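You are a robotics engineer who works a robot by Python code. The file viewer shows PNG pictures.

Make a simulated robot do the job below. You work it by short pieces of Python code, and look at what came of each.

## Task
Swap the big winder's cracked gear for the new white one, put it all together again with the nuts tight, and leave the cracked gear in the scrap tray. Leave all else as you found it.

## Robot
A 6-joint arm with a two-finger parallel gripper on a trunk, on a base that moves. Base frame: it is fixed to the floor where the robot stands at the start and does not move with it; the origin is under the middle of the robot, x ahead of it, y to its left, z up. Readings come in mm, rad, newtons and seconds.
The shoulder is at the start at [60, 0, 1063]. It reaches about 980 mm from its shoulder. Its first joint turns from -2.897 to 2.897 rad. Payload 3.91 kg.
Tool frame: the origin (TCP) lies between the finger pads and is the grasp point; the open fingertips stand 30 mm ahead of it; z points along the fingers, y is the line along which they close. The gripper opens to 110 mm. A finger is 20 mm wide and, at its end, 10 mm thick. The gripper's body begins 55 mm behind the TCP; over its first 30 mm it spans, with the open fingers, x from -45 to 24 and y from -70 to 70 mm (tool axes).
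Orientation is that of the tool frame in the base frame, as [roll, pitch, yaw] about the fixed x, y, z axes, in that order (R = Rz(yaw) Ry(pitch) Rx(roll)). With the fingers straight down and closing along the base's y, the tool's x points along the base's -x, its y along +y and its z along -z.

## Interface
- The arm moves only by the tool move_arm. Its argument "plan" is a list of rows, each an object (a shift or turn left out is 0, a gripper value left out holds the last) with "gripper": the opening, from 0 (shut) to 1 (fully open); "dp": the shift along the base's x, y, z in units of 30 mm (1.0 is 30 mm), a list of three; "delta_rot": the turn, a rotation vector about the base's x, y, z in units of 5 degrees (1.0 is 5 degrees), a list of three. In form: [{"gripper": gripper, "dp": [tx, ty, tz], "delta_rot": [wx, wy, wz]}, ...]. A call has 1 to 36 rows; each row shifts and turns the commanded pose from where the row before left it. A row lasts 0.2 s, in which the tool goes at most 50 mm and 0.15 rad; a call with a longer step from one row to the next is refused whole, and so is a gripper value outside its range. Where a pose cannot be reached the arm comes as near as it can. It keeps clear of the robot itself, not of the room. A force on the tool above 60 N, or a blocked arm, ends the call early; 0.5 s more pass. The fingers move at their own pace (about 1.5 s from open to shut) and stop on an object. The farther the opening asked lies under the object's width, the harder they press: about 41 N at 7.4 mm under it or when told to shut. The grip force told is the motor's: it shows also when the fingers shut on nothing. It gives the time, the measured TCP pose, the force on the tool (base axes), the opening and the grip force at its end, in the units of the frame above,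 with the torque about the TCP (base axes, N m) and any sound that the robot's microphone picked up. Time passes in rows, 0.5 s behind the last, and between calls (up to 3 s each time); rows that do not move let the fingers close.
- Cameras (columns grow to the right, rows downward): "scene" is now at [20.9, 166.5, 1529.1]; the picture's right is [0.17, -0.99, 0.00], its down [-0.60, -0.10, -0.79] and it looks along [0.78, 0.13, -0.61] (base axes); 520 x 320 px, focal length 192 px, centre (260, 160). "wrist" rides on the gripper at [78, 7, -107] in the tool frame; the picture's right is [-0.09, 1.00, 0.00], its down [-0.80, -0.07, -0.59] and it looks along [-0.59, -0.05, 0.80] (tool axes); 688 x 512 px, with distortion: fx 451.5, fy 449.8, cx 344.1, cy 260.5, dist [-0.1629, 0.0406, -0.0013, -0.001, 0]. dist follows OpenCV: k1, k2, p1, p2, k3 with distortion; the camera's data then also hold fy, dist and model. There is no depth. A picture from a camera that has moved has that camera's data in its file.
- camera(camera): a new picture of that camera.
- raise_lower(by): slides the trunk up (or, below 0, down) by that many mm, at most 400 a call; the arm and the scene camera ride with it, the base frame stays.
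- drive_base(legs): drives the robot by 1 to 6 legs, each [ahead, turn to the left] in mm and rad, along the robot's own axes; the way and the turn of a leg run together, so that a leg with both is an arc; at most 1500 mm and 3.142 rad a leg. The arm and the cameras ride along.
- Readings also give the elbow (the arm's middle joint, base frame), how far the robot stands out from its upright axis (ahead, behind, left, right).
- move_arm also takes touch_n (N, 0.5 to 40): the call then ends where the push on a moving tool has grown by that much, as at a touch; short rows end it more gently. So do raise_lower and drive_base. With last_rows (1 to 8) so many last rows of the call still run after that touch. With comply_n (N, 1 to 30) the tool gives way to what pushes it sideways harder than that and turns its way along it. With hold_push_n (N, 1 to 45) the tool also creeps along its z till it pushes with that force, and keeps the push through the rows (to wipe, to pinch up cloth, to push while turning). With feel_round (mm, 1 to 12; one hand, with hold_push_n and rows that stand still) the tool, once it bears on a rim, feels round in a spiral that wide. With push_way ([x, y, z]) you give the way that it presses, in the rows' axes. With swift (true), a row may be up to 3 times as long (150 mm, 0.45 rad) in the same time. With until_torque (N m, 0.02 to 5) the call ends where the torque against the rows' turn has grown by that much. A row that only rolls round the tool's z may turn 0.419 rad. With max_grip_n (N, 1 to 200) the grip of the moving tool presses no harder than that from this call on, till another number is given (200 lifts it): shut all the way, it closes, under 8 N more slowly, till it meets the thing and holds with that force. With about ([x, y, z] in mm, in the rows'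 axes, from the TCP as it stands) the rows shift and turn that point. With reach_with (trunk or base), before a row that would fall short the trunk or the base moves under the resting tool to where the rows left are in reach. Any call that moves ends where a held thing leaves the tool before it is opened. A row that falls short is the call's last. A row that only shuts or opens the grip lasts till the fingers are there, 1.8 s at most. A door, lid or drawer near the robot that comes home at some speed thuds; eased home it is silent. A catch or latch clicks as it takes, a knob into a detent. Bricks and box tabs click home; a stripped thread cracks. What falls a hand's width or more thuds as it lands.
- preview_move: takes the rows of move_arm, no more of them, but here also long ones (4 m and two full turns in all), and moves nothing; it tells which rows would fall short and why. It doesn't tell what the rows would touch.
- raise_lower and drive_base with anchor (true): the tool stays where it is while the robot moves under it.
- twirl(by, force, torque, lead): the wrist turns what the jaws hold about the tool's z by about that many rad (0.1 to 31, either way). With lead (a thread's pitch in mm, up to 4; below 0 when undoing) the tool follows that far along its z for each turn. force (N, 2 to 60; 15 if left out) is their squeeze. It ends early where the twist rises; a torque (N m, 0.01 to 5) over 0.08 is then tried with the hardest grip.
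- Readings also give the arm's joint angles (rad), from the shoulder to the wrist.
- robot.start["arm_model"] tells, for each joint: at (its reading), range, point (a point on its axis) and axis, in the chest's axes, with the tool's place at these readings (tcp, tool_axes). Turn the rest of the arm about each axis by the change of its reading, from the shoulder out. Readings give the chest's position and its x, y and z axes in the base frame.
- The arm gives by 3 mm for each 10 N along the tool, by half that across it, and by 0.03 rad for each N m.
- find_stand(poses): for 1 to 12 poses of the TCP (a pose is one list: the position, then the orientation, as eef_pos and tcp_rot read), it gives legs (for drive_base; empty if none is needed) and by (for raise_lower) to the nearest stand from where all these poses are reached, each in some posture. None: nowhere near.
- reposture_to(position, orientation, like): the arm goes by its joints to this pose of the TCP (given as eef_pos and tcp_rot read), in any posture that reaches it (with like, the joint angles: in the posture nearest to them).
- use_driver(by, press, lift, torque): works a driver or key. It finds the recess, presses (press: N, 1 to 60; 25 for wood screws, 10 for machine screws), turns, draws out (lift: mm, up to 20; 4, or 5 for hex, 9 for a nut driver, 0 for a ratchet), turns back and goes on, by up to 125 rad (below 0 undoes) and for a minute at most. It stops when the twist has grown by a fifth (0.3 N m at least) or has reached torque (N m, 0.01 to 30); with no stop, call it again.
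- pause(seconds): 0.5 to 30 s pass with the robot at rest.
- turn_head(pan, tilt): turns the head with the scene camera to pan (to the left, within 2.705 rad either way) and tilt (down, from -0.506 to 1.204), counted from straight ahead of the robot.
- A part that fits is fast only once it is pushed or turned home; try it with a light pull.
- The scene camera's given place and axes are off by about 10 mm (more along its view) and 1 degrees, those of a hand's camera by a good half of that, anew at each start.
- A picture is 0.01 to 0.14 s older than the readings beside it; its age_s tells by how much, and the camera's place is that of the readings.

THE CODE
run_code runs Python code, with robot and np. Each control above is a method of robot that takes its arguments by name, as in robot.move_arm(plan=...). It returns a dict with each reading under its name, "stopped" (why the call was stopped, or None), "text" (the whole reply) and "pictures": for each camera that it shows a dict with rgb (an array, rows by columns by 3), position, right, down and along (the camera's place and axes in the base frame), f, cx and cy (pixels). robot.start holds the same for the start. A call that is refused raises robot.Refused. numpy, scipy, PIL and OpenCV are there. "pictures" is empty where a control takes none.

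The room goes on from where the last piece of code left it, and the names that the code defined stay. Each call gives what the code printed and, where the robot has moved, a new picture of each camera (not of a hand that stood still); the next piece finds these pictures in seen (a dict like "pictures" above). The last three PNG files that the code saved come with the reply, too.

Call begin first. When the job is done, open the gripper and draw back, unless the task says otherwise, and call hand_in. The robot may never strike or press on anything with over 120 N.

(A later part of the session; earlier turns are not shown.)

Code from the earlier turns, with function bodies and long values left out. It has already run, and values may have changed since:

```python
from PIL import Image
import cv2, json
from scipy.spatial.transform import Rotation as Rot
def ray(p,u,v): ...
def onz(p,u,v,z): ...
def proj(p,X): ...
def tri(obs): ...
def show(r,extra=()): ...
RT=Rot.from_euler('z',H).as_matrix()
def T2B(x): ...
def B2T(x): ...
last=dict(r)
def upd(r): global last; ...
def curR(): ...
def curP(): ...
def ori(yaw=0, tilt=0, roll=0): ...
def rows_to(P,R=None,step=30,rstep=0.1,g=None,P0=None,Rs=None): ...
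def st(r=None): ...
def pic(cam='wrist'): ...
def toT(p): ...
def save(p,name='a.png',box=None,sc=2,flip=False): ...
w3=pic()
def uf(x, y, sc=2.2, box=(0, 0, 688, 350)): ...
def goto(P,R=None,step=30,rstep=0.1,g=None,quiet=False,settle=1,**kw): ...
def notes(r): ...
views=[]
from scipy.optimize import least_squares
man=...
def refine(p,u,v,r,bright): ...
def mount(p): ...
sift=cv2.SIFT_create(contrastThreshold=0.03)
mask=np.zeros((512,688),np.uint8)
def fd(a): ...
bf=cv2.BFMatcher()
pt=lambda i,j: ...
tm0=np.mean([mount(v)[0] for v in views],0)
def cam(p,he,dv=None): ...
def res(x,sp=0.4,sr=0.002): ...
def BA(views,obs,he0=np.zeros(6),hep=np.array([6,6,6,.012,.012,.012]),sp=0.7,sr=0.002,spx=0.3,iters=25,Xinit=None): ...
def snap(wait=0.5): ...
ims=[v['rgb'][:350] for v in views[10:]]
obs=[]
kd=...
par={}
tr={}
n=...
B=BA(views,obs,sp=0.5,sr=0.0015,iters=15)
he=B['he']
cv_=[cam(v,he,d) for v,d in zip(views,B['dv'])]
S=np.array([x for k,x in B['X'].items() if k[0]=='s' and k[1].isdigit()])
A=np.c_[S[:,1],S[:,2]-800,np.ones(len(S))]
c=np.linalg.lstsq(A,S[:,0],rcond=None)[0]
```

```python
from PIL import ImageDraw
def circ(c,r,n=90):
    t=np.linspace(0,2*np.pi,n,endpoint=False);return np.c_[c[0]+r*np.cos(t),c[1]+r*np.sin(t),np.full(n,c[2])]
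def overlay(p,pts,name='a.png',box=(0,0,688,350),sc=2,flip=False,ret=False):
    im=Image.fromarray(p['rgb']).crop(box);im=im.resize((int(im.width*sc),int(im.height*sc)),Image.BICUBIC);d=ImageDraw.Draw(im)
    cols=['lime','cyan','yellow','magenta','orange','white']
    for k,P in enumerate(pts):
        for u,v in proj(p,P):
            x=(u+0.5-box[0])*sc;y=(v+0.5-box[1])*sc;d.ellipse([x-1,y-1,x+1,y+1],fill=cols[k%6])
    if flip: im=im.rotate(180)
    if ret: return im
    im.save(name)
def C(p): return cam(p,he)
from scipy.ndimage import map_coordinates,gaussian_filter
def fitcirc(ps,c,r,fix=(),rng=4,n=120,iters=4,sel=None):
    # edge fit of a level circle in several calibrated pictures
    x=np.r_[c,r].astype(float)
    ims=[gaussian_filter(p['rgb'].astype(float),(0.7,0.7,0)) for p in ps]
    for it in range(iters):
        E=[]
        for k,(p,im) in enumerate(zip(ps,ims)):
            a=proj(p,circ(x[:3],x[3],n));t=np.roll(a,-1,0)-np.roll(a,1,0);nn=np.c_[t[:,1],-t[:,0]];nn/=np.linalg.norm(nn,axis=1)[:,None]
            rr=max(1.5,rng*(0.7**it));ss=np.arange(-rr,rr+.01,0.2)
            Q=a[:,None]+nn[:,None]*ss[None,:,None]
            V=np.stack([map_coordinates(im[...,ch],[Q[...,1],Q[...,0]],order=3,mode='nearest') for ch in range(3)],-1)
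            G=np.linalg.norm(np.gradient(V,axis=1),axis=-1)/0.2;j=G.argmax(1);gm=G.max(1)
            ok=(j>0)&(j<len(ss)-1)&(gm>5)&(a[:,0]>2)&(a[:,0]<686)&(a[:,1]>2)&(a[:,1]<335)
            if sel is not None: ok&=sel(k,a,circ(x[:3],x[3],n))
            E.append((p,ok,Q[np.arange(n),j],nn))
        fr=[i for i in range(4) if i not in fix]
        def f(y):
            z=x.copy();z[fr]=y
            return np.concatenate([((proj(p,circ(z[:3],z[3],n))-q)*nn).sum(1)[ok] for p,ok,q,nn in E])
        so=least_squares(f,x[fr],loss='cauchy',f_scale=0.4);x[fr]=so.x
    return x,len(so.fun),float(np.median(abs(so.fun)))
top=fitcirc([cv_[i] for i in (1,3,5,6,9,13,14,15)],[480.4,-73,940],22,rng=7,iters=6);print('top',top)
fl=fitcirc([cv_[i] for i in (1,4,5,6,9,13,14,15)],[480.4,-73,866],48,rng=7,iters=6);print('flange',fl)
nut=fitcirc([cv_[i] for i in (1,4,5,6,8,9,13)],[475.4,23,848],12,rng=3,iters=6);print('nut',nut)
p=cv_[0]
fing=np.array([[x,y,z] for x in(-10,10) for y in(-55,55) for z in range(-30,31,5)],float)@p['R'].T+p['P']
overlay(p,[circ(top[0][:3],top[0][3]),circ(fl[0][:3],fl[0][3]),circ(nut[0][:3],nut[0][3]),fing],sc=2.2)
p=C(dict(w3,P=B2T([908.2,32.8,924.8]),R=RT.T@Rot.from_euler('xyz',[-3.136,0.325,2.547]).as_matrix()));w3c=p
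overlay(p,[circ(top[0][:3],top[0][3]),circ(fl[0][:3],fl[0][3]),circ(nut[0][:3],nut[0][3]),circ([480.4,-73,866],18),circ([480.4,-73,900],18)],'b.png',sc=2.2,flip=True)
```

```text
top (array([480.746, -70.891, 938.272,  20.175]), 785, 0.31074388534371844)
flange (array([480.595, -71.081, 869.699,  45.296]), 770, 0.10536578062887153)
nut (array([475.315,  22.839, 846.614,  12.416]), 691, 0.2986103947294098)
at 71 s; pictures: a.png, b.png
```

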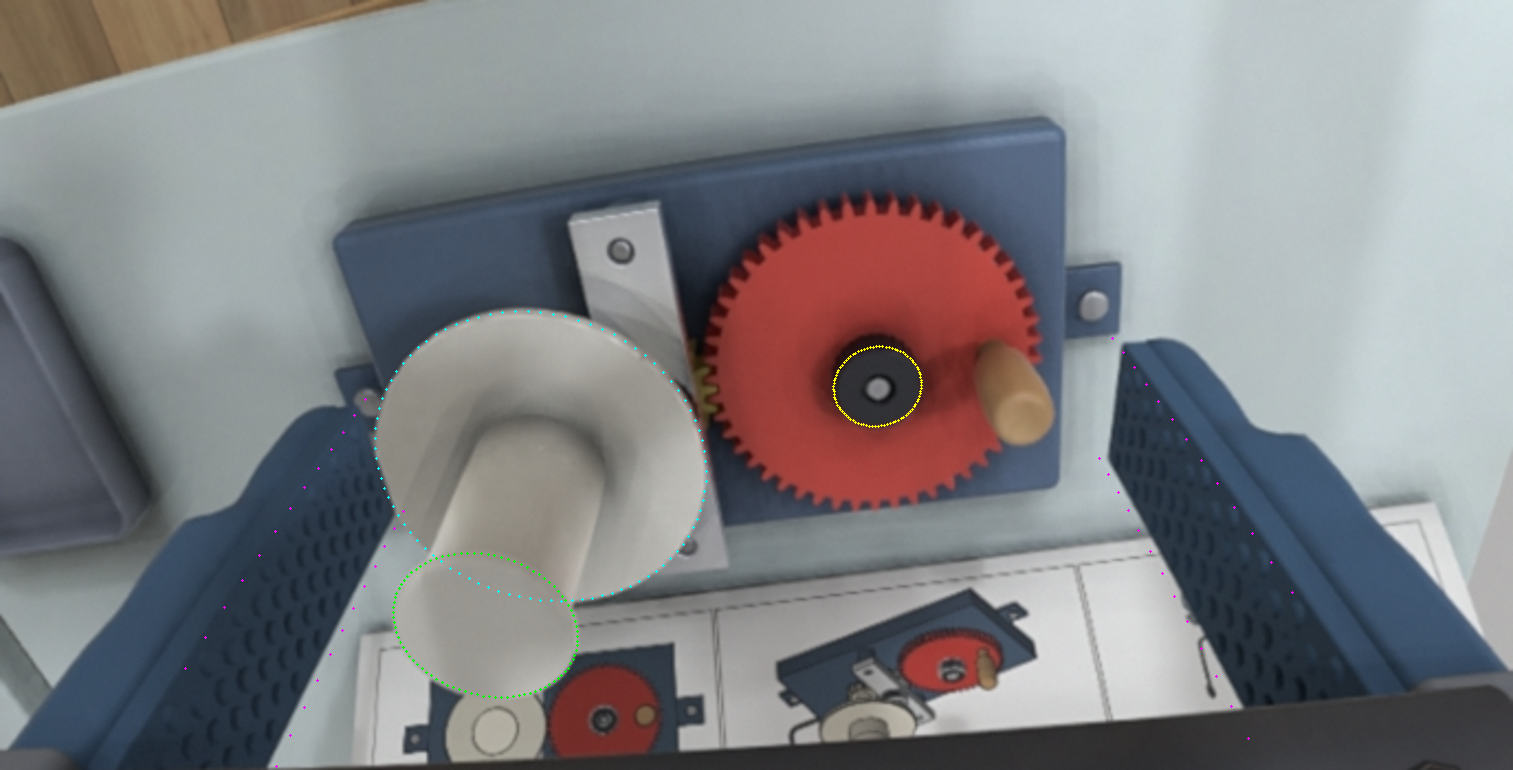

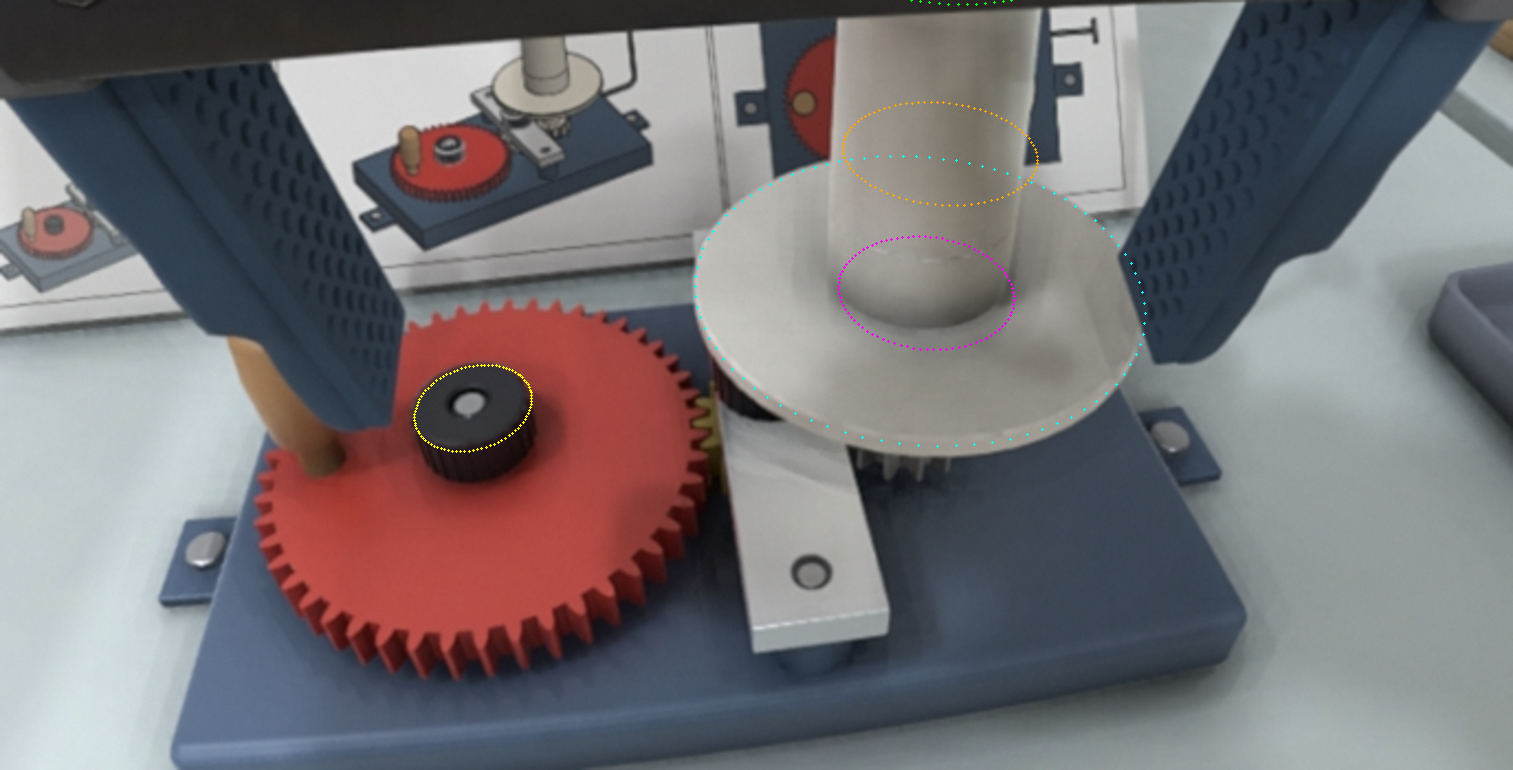

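```python
AX=3.1
cmdP=curP().copy(); cmdR=curR().copy(); LOG=[]
def sync(gain=1.0):
    global cmdP,cmdR
    cmdP=cmdP+gain*(curP()-cmdP)
    cmdR=Rot.from_rotvec(gain*Rot.from_matrix(curR()@cmdR.T).as_rotvec()).as_matrix()@cmdR
def go(P=None,R=None,d=None,step=30,rstep=0.1,g=None,quiet=False,settle=1,gain=0.25,**kw):
    global cmdP,cmdR
    if P is None: P=cmdP+(np.zeros(3) if d is None else np.array(d,float))
    P=np.array(P,float); R=cmdR if R is None else R
    rows=rows_to(P,R,step,rstep,g,P0=cmdP,Rs=cmdR)
    if 'touch_n' not in kw and 'until_torque' not in kw: rows+=[{'dp':[0,0,0]}]*settle
    while rows:
        r=upd(robot.move_arm(plan=rows[:36],**kw)); rows=rows[36:]
        if r['stopped']: break
    cmdP=P;cmdR=R
    e=curP()-cmdP;ew=Rot.from_matrix(curR()@cmdR.T).as_rotvec()
    LOG.append(np.r_[e,np.degrees(ew)])
    if r['stopped'] or 'out of reach' in r['text'] or 'comply_n' in kw or 'hold_push_n' in kw: sync(1)
    else: sync(gain)
    if not quiet: st(r)
    notes(r)
    return r
def grip(g,n=1,**kw):
    r=upd(robot.move_arm(plan=[{'gripper':g}]+[{'dp':[0,0,0]}]*n,**kw)); st(r); notes(r); return r
SP=np.array([480.6,-71.0])
for P in ([478,-41,850],[480.6,-71,925],[470,195,900],[700,-315,835],[480,-290,850]):
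    print(P,robot.preview_move(plan=rows_to(P,ori(AX,0),step=200))['text'])
go([*SP,1000],ori(AX,0),g=0.6)
v=snap()
overlay(C(v),[circ(top[0][:3],top[0][3]),circ(fl[0][:3],fl[0][3]),circ(nut[0][:3],nut[0][3])],sc=2)
```

```text
[478, -41, 850] every row is in reach
[480.6, -71, 925] every row is in reach
[470, 195, 900] every row is in reach
[700, -315, 835] every row is in reach
[480, -290, 850] every row is in reach
t 71.9 P [479.1 -71.  999. ] roll,tilt,yaw [-0.1  0.2  3.1] F [ 0.1 -0.2 -0.7] M [0.06 0.02 0.03] w 65.9 gf 0.1 stop None []
at 72 s; pictures: scene, wrist, a.png
```

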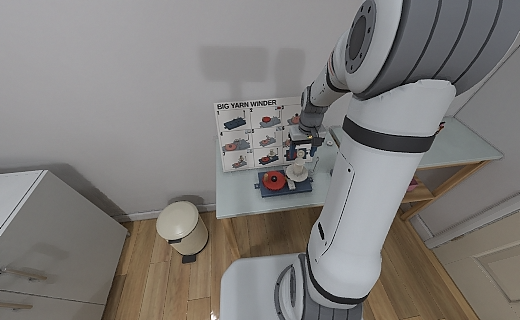

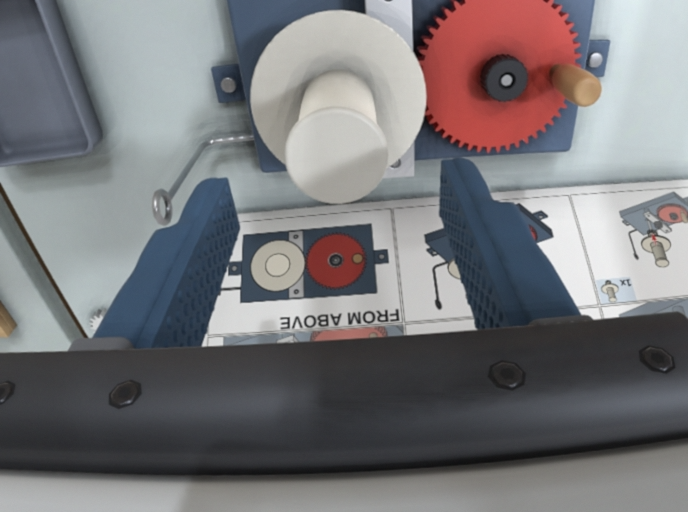

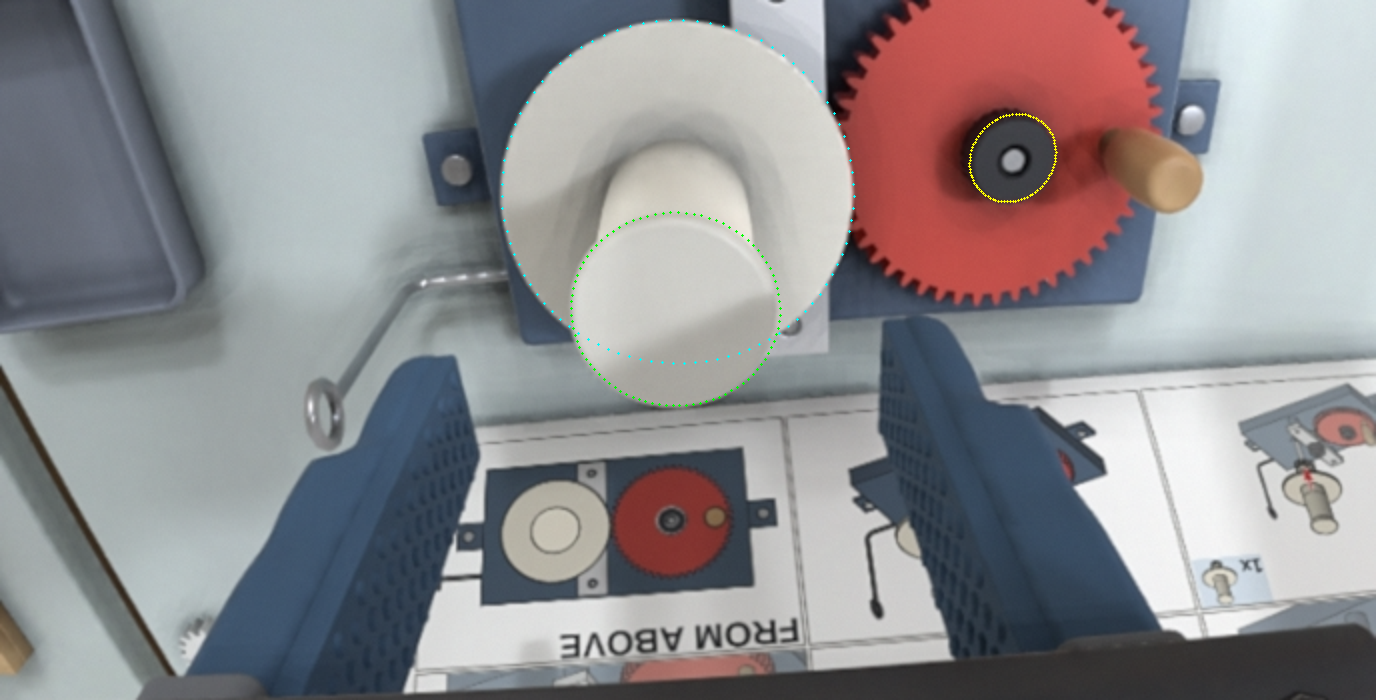

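```python
go([*SP,960]);
go([*SP,926],touch_n=5)
v=snap(); save(v,'a.png')
grip(0,n=2,max_grip_n=30)
v=snap(); sp_held0=v; save(v,'b.png')
go(d=[0,0,15],step=3,touch_n=10)
```

```text
t 73.1 P [479.5 -70.3 959.6] roll,tilt,yaw [-0.1  0.1  3.1] F [0.6 0.4 0. ] M [-0.01  0.04  0.01] w 65.9 gf 0.1 stop None []
t 74.9 P [479.4 -72.5 927.5] roll,tilt,yaw [-0.1  0.2  3.1] F [-1.1 -0.3  0.7] M [-0.01  0.01  0.01] w 65.9 gf 0.0 stop None []
t 77.2 P [479.5 -72.5 927.7] roll,tilt,yaw [-0.1  0.1  3.1] F [ 0.6 -0.   0.5] M [-0.06 -0.03 -0.02] w 38.6 gf 27.9 stop None []
   >> mean force: [0.13, -0.36, 0.36]
t 79.2 P [481.1 -70.3 941.4] roll,tilt,yaw [-0.  -0.   3.1] F [-0.1  0.3 -1.2] M [-0.01  0.02  0.01] w 37.9 gf 26.3 stop None []
at 79 s; pictures: scene, wrist, a.png, b.png
```

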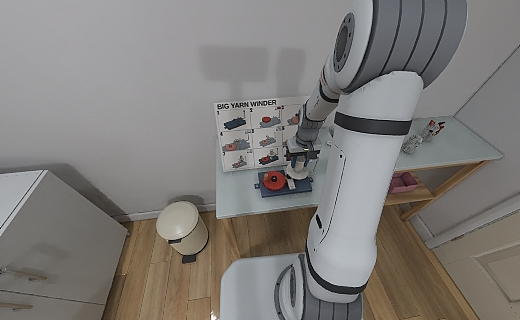

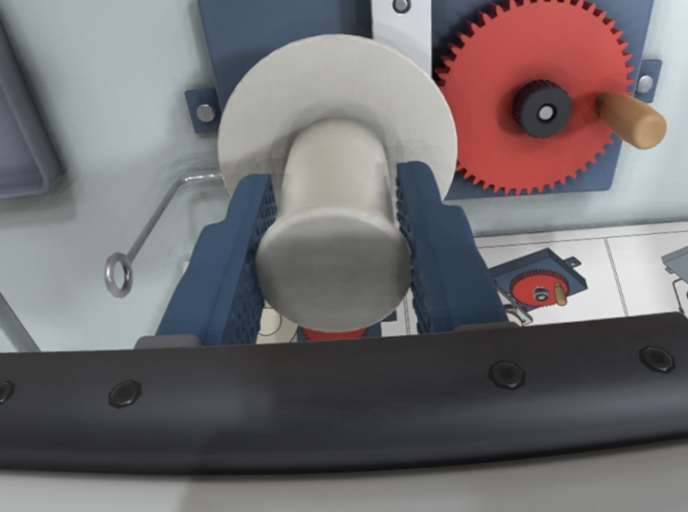

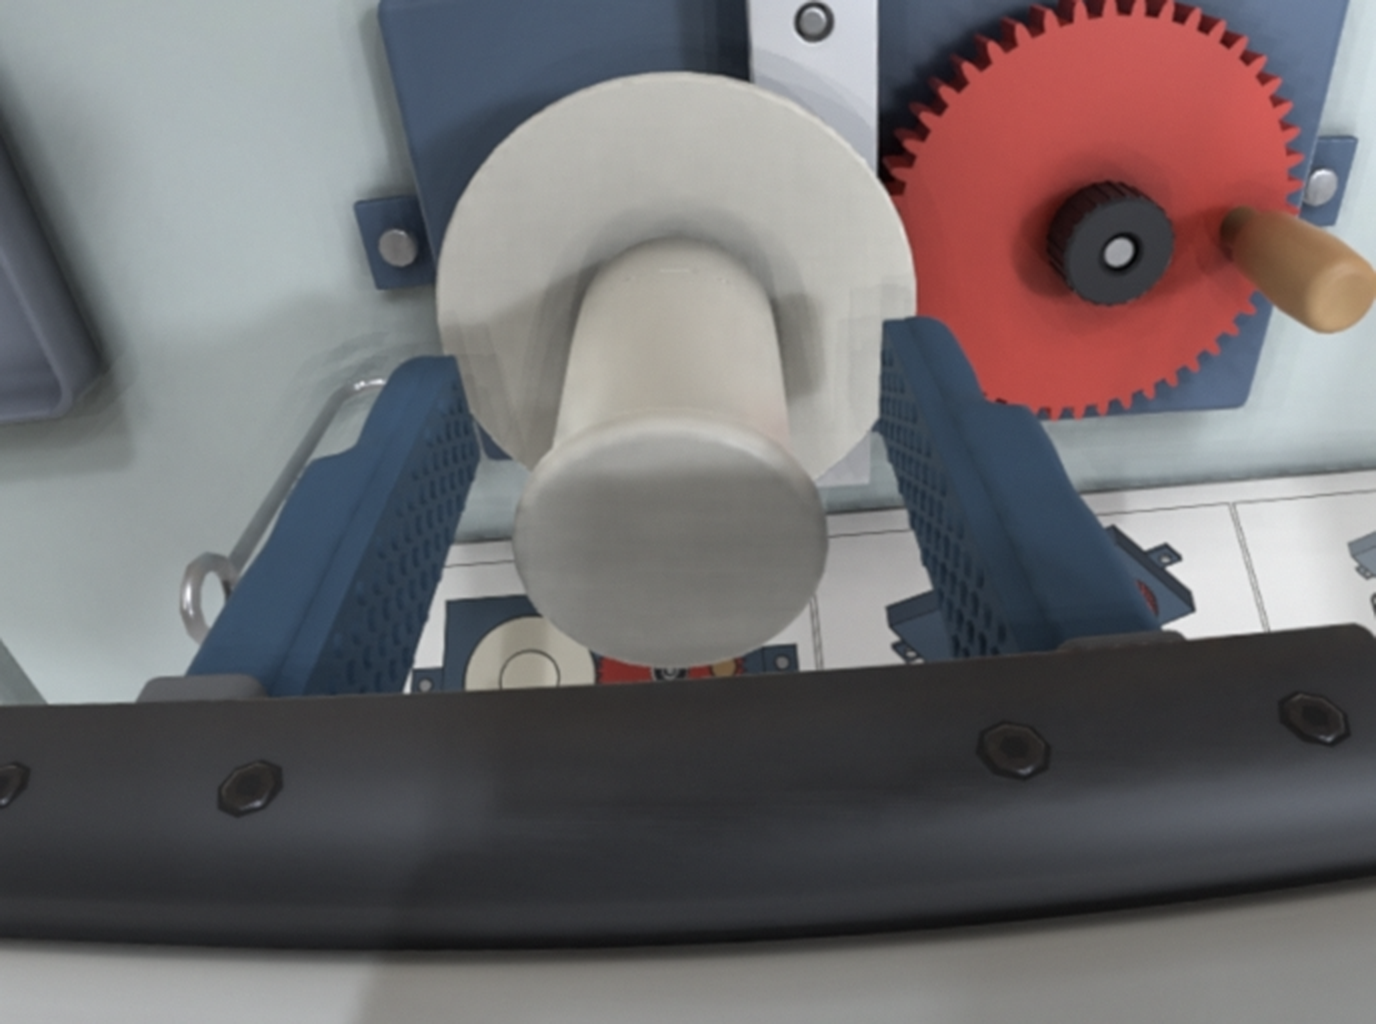

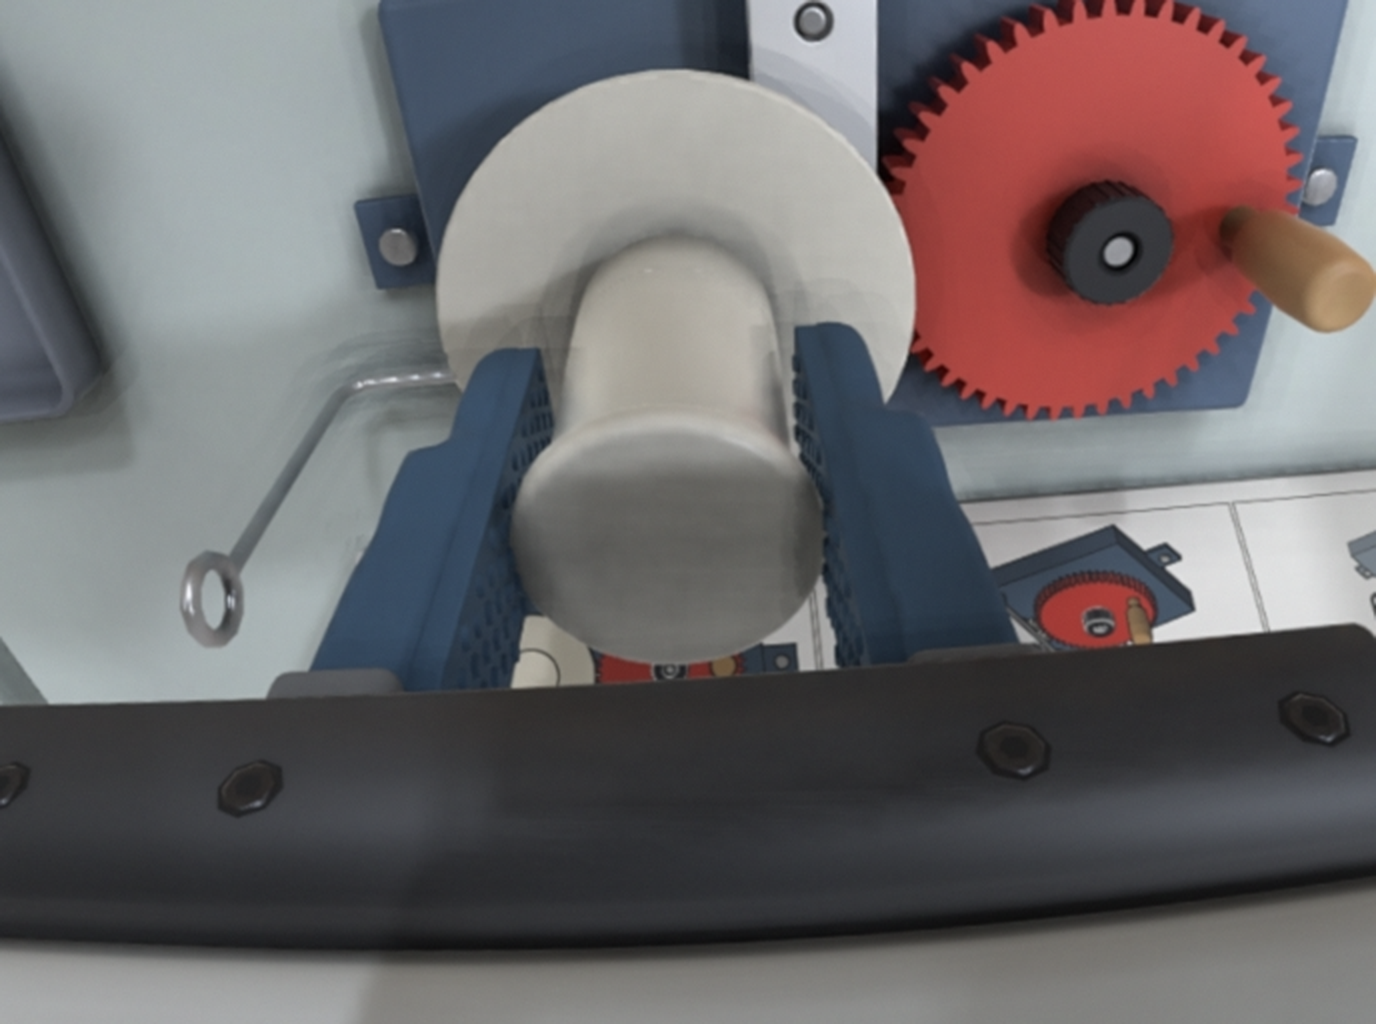

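```python
sp_grip_z=cmdP[2]-15
r=go([*SP,985],step=5,touch_n=6)
if not r['stopped']: r=go([*SP,1030],step=5,touch_n=6)
v=snap(); print(last['text'])
robot.turn_head(pan=-0.3,tilt=0.95); ps=pic('scene'); save(ps,'a.png',box=(180,90,330,210),sc=7)
print(sp_grip_z)
```

```text
t 81.3 P [480.7 -70.6 984.5] roll,tilt,yaw [-0.   0.1  3.1] F [ 0.6 -0.1 -0.6] M [ 0.02  0.   -0.01] w 37.9 gf 26.1 stop None []
t 83.7 P [ 479.7  -70.4 1028.7] roll,tilt,yaw [-0.   0.1  3.1] F [-0.9 -0.8 -0.3] M [ 0.01 -0.01  0.03] w 37.9 gf 26.7 stop None []
t: 84.2
eef_pos: [934.2, -25.0, 1028.5]
tcp_rot: [-3.141, 0.002, 2.598]
contact_force: [0.8, 0.3, -0.8]
mean force: [-0.16, -0.18, -0.34]
wrist_torque: [0.03, 0.02, 0.03]
grip_width: 37.9
gripper_force: 26.3
joint angles: [0.171, 0.211, 0.0, 2.066, -0.002, 0.862, -0.223]
elbow: [715.7, 188.4, 1446.7]
trunk travel left (down, up): [-488.0, 122.0]
robot x, y, heading: [576.7, 300.4, -0.601]
stands out: [532.0, 260.0, 263.0, 263.0]
chest position: [577.0, 304.3, 1063.1]
chest axes: [[0.8273, -0.5618, -0.0001], [0.5618, 0.8273, 0.0], [0.0001, -0.0001, 1.0]]
head pan, tilt: [-0.099, 0.848]
926.38125
at 85 s; pictures: scene, wrist, a.png
```

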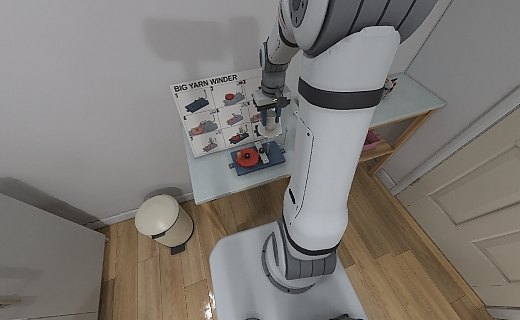

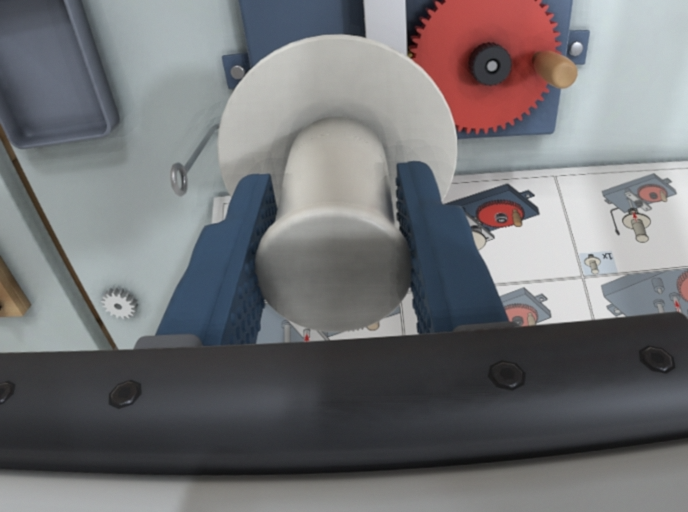

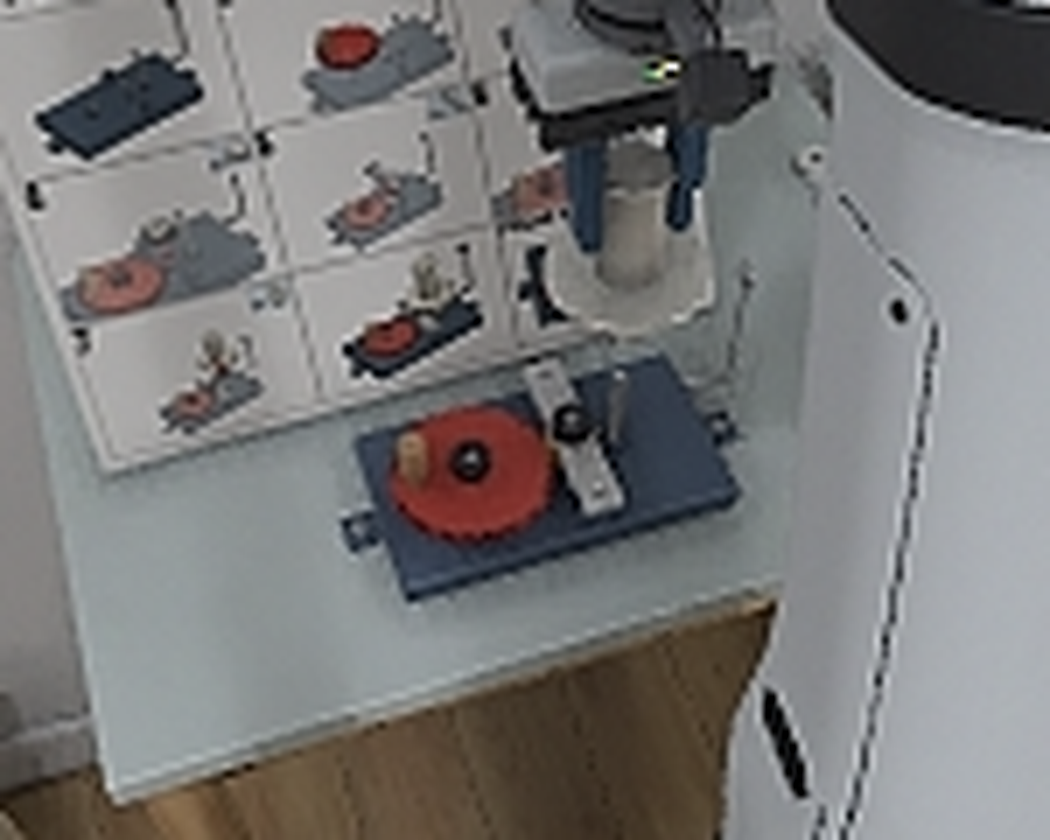

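```python
print('left edge',onz(cv_[13],631,5,800),onz(cv_[13],612,180,800),onz(cv_[10],579,5,800),onz(cv_[10],566,160,800))
print('front edge',onz(cv_[0],2,48,800),onz(cv_[0],180,3,800),onz(cv_[2],470,5,800),onz(cv_[2],680,218,800))
print('board foot',onz(cv_[10],335,205,800),onz(cv_[10],500,182,800))
print('tray',[onz(cv_[14],u,v,820).round() for u,v in [(94,35),(200,10),(230,135),(128,157)]])
go([480.6,195,1030],step=20)
go([480.6,195,935],step=15)
v=snap()
```

```text
left edge [396.658 263.398 800.   ] [568.456 274.89  800.   ] [438.488 264.664 800.   ] [546.461 273.346 800.   ]
front edge [ 373.545 -234.863  800.   ] [ 366.342 -103.135  800.   ] [351.632  -0.245 800.   ] [356.04  258.351 800.   ]
board foot [571.775  98.31  800.   ] [561.817 223.88  800.   ]
tray [array([ 415., -331.,  820.]), array([ 409., -237.,  820.]), array([ 515., -235.,  820.]), array([ 525., -337.,  820.])]
t 88.6 P [ 481.1  197.  1030. ] roll,tilt,yaw [-0.   0.1  3.1] F [ 0.   0.1 -0.3] M [-0.   -0.01 -0.03] w 37.9 gf 25.6 stop None []
t 90.6 P [480.  194.8 935. ] roll,tilt,yaw [-0.   0.1  3.1] F [ 0.1  0.2 -0.1] M [-0.   -0.01  0.01] w 37.9 gf 25.6 stop None []
at 91 s; pictures: scene, wrist
```

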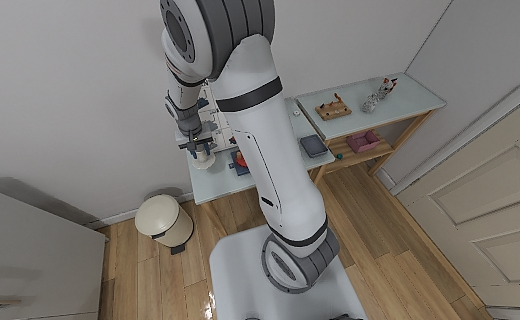

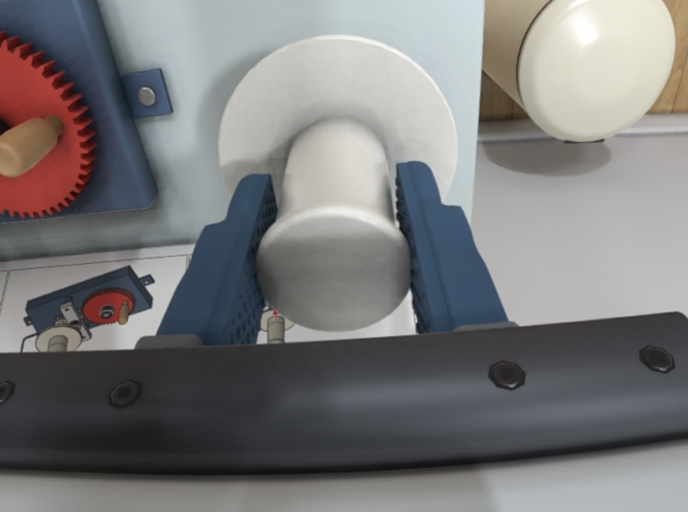

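```python
go([480.6,185,918],step=10)
r=go([480.6,185,890],step=1.5,touch_n=3)
upd(robot.pause(seconds=0.5));st();notes(last)
```

```text
t 91.9 P [480.7 184.2 918.8] roll,tilt,yaw [-0.   0.1  3.1] F [ 0.3 -0.4  0.5] M [0.02 0.03 0.02] w 37.9 gf 25.3 stop None []
t 94.8 P [480.2 184.7 903.1] roll,tilt,yaw [-0.1  0.1  3.1] F [0.2 0.5 0.7] M [-0.05 -0.02  0.01] w 37.9 gf 25.2 stop stopped in row 12: the force on the tool changed by as much as was asked; the commanded pose now lies on the row's line, as far along as the tool got []
   >> stopped in row 12: the force on the tool changed by as much as was asked; the commanded pose now lies on the row's line, as far along as the tool got
t 95.3 P [480.2 184.7 903.1] roll,tilt,yaw [-0.1  0.1  3.1] F [0.7 0.7 1.4] M [-0.07 -0.01 -0.02] w 37.9 gf 25.7 stop None []
   >> mean force: [-0.2, 0.15, 0.73]
at 95 s; pictures: scene, wrist
```

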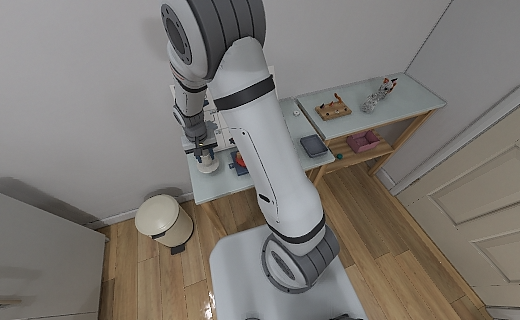

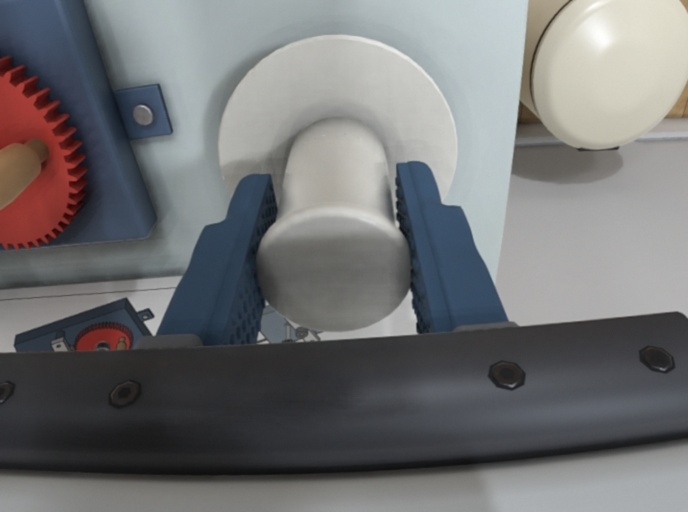

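```python
sp_table=cmdP.copy()
grip(0.6)
go(d=[0,0,80],step=15)
v_sp=snap(); save(v_sp,'a.png',box=(0,0,688,350),flip=True)
go([470,60,990],g=1.0)
nv=[]
go([470,-41,935],ori(AX,0)); nv.append(snap())
go([430,-41,930],ori(AX,10)); nv.append(snap())
save(nv[0],'b.png',box=(150,0,550,300),flip=True,sc=3.5);save(nv[1],'c.png',box=(150,0,550,300),flip=True,sc=3.5)
```

```text
t 96.2 P [480.4 184.7 902.9] roll,tilt,yaw [-0.1  0.1  3.1] F [ 0.1  0.4 -0.3] M [ 0.01 -0.    0.01] w 66.1 gf 0.0 stop None []
   >> mean force: [-0.32, 0.26, 0.15]
t 97.9 P [480.5 184.1 981.7] roll,tilt,yaw [-0.   0.1  3.1] F [-0.6  0.8 -0.8] M [0.03 0.01 0.01] w 66.1 gf 0.0 stop None []
t 99.9 P [469.9  60.6 990.1] roll,tilt,yaw [0.1 0.1 3.1] F [ 0.9 -0.2  0.5] M [ 0.    0.   -0.01] w 110.0 gf 0.0 stop None []
t 101.3 P [469.8 -41.5 935.5] roll,tilt,yaw [0.1 0.1 3.1] F [ 0.2 -0.6 -0.5] M [-0.02 -0.01 -0.01] w 110.0 gf 0.1 stop None []
t 102.8 P [429.6 -41.8 929. ] roll,tilt,yaw [-0.2 10.1  3.1] F [ 0.4 -0.2  0.1] M [-0.01  0.   -0.01] w 110.0 gf 0.1 stop None []
at 103 s; pictures: scene, wrist, a.png, b.png, c.png
```

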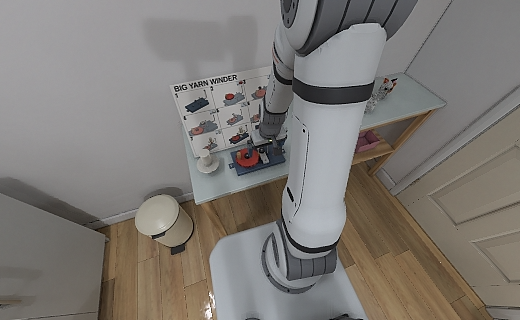

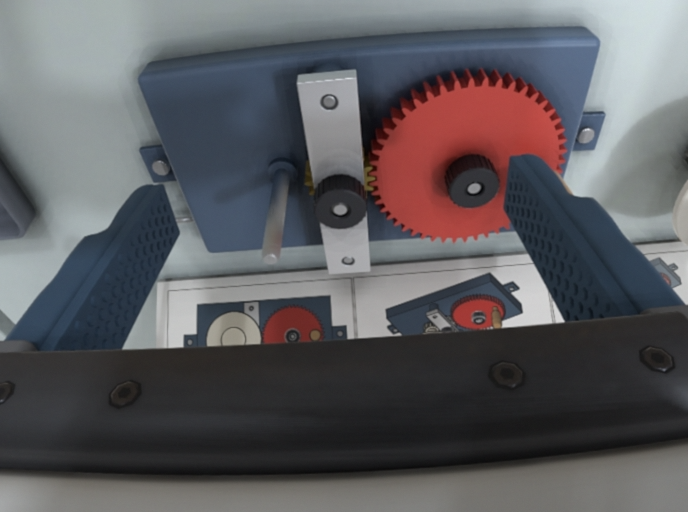

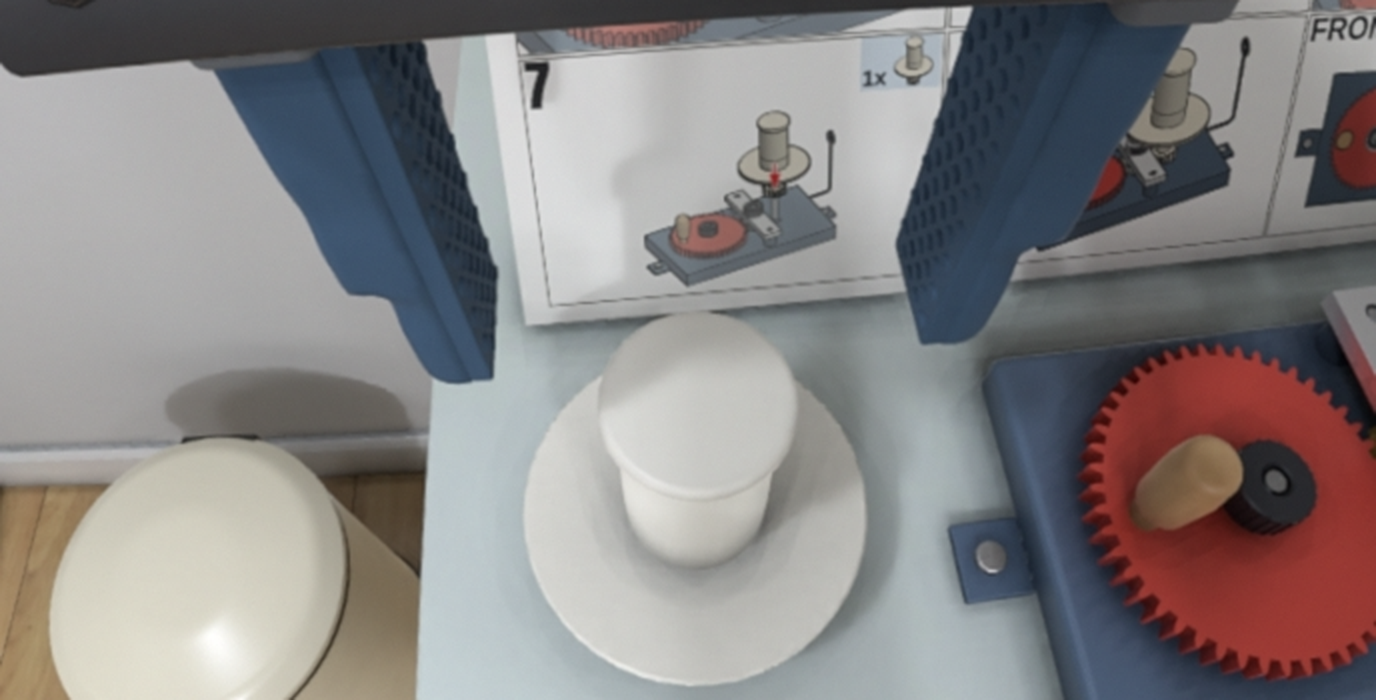

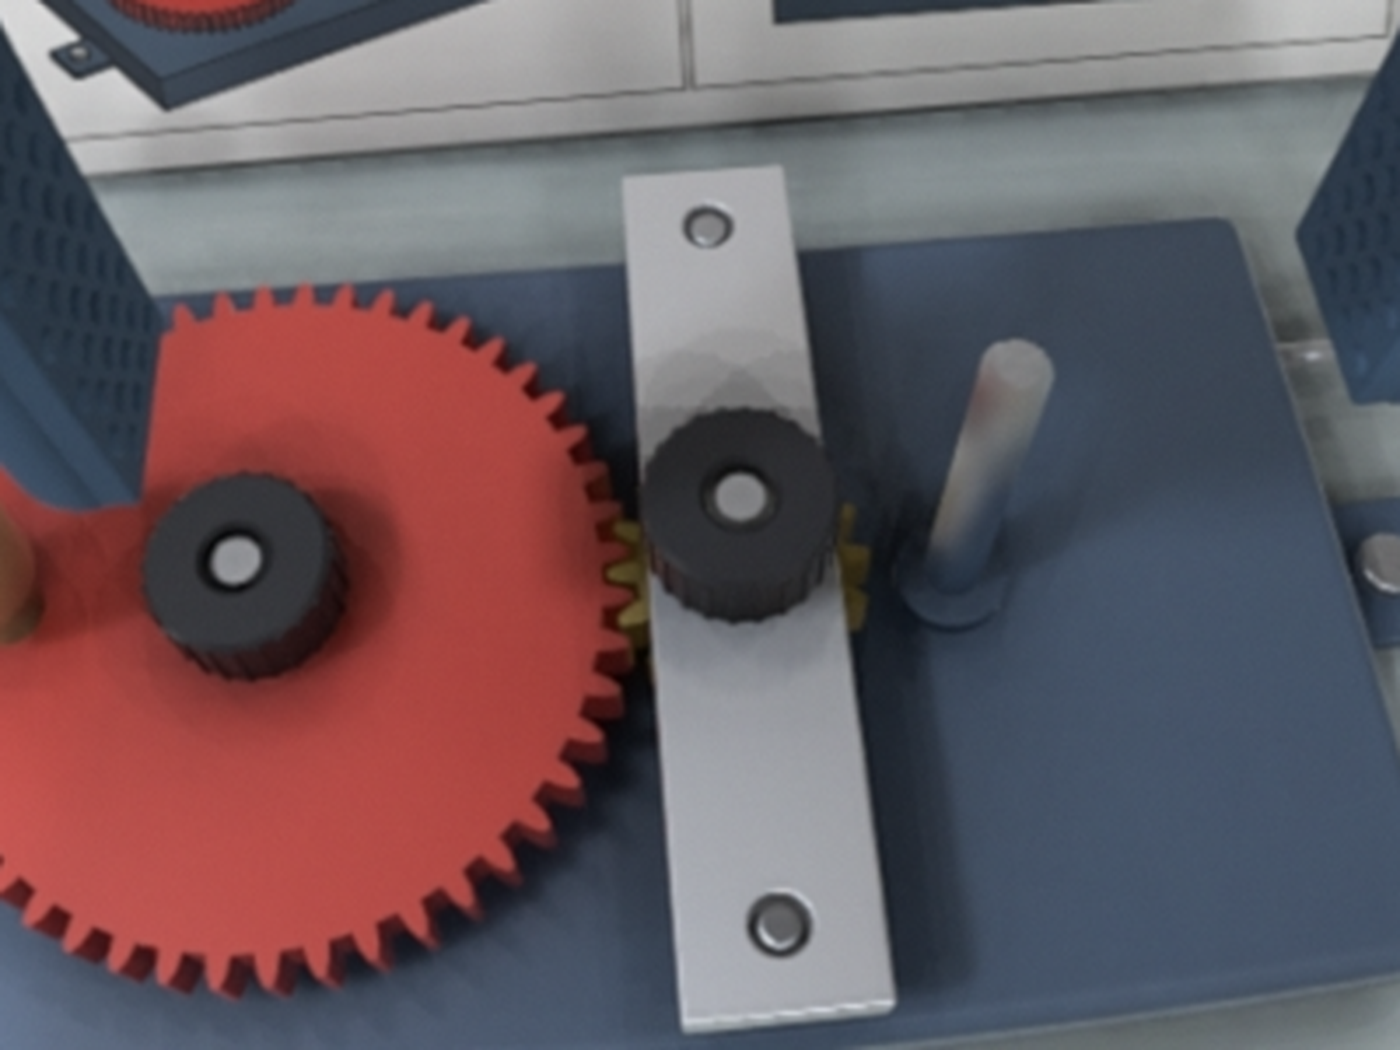

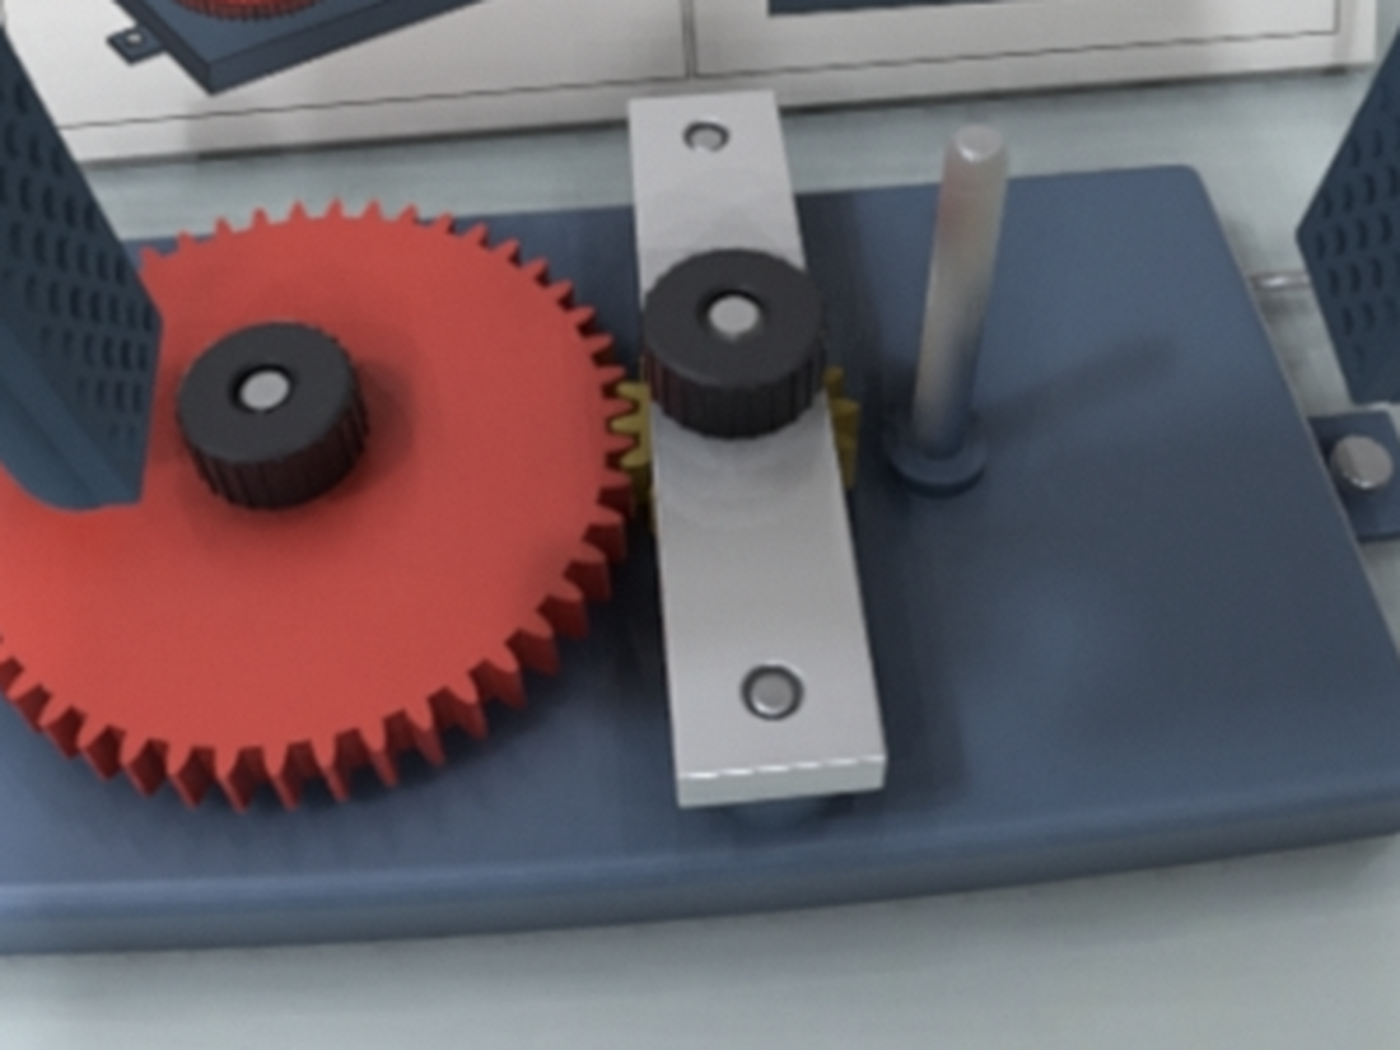

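```python
go([470,-41,950],ori(AX,0))
go([478.7,-21,945],ori(AX-90,0),rstep=0.14); nv.append(snap())
save(nv[2],'a.png',box=(150,0,550,300),sc=3.5)
p=C(nv[0]);o,d=ray(p,510,156)
def intool(p,u,v,ax,val):
    o,d=ray(p,u,v);o=p['R'].T@(o-p['P']);d=p['R'].T@d;return o+d*(val-o[ax])/d[ax]
for uv in [(510,156),(530,154),(545,160),(570,194),(592,198),(640,255),(685,303)]: print(uv,intool(p,*uv,0,10).round(1))
print(np.array(LOG).round(2))
```

```text
t 104.1 P [467.8 -40.2 949.9] roll,tilt,yaw [-0.3 -0.1  3.1] F [-0.1  0.5  0.3] M [ 0.02  0.   -0.04] w 110.0 gf 0.1 stop None []
t 107.1 P [480.  -20.5 945.2] roll,tilt,yaw [  0.1   0.4 -87.2] F [-0.6  0.  -1.1] M [ 0.02  0.01 -0.02] w 110.0 gf 0.0 stop None []
(510, 156) [10.  55.5 27.3]
(530, 154) [10.  62.2 28. ]
(545, 160) [10.  65.3 23. ]
(570, 194) [10.  64.1  1.4]
(592, 198) [10.  69.1 -1.4]
(640, 255) [ 10.   68.8 -27. ]
(685, 303) [ 10.   69.9 -43.1]
[[-1.48 -0.05 -1.   -0.17 -0.1  -0.04]
 [-1.13  0.68 -0.4  -0.07  0.02 -0.03]
 [-1.19 -1.54  1.5  -0.11 -0.08 -0.02]
 [ 0.75  1.05  0.02  0.06  0.06 -0.02]
 [ 0.12  0.44 -0.5  -0.02 -0.06 -0.01]
 [-0.94  0.57 -1.3  -0.01 -0.04 -0.01]
 [ 0.46  2.01  0.   -0.01 -0.03 -0.01]
 [-0.6  -0.16  0.   -0.01 -0.02 -0.01]
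 [ 0.1  -0.81  0.8  -0.01 -0.02 -0.  ]
 [-0.37 -0.28 13.1  -0.1   0.05 -0.  ]
 [ 0.31 -0.64 -1.4   0.1  -0.06  0.  ]
 [-0.06  0.56  0.1   0.18 -0.11  0.  ]
 [-0.22 -0.48  0.5   0.02 -0.15 -0.04]
 [-0.38 -0.82 -1.   -0.25 -0.02 -0.02]
 [-2.2   0.83 -0.1  -0.2   0.19 -0.04]
 [ 1.35  0.52  0.2  -0.42  0.08 -0.28]]
at 108 s; pictures: scene, wrist, a.png
```

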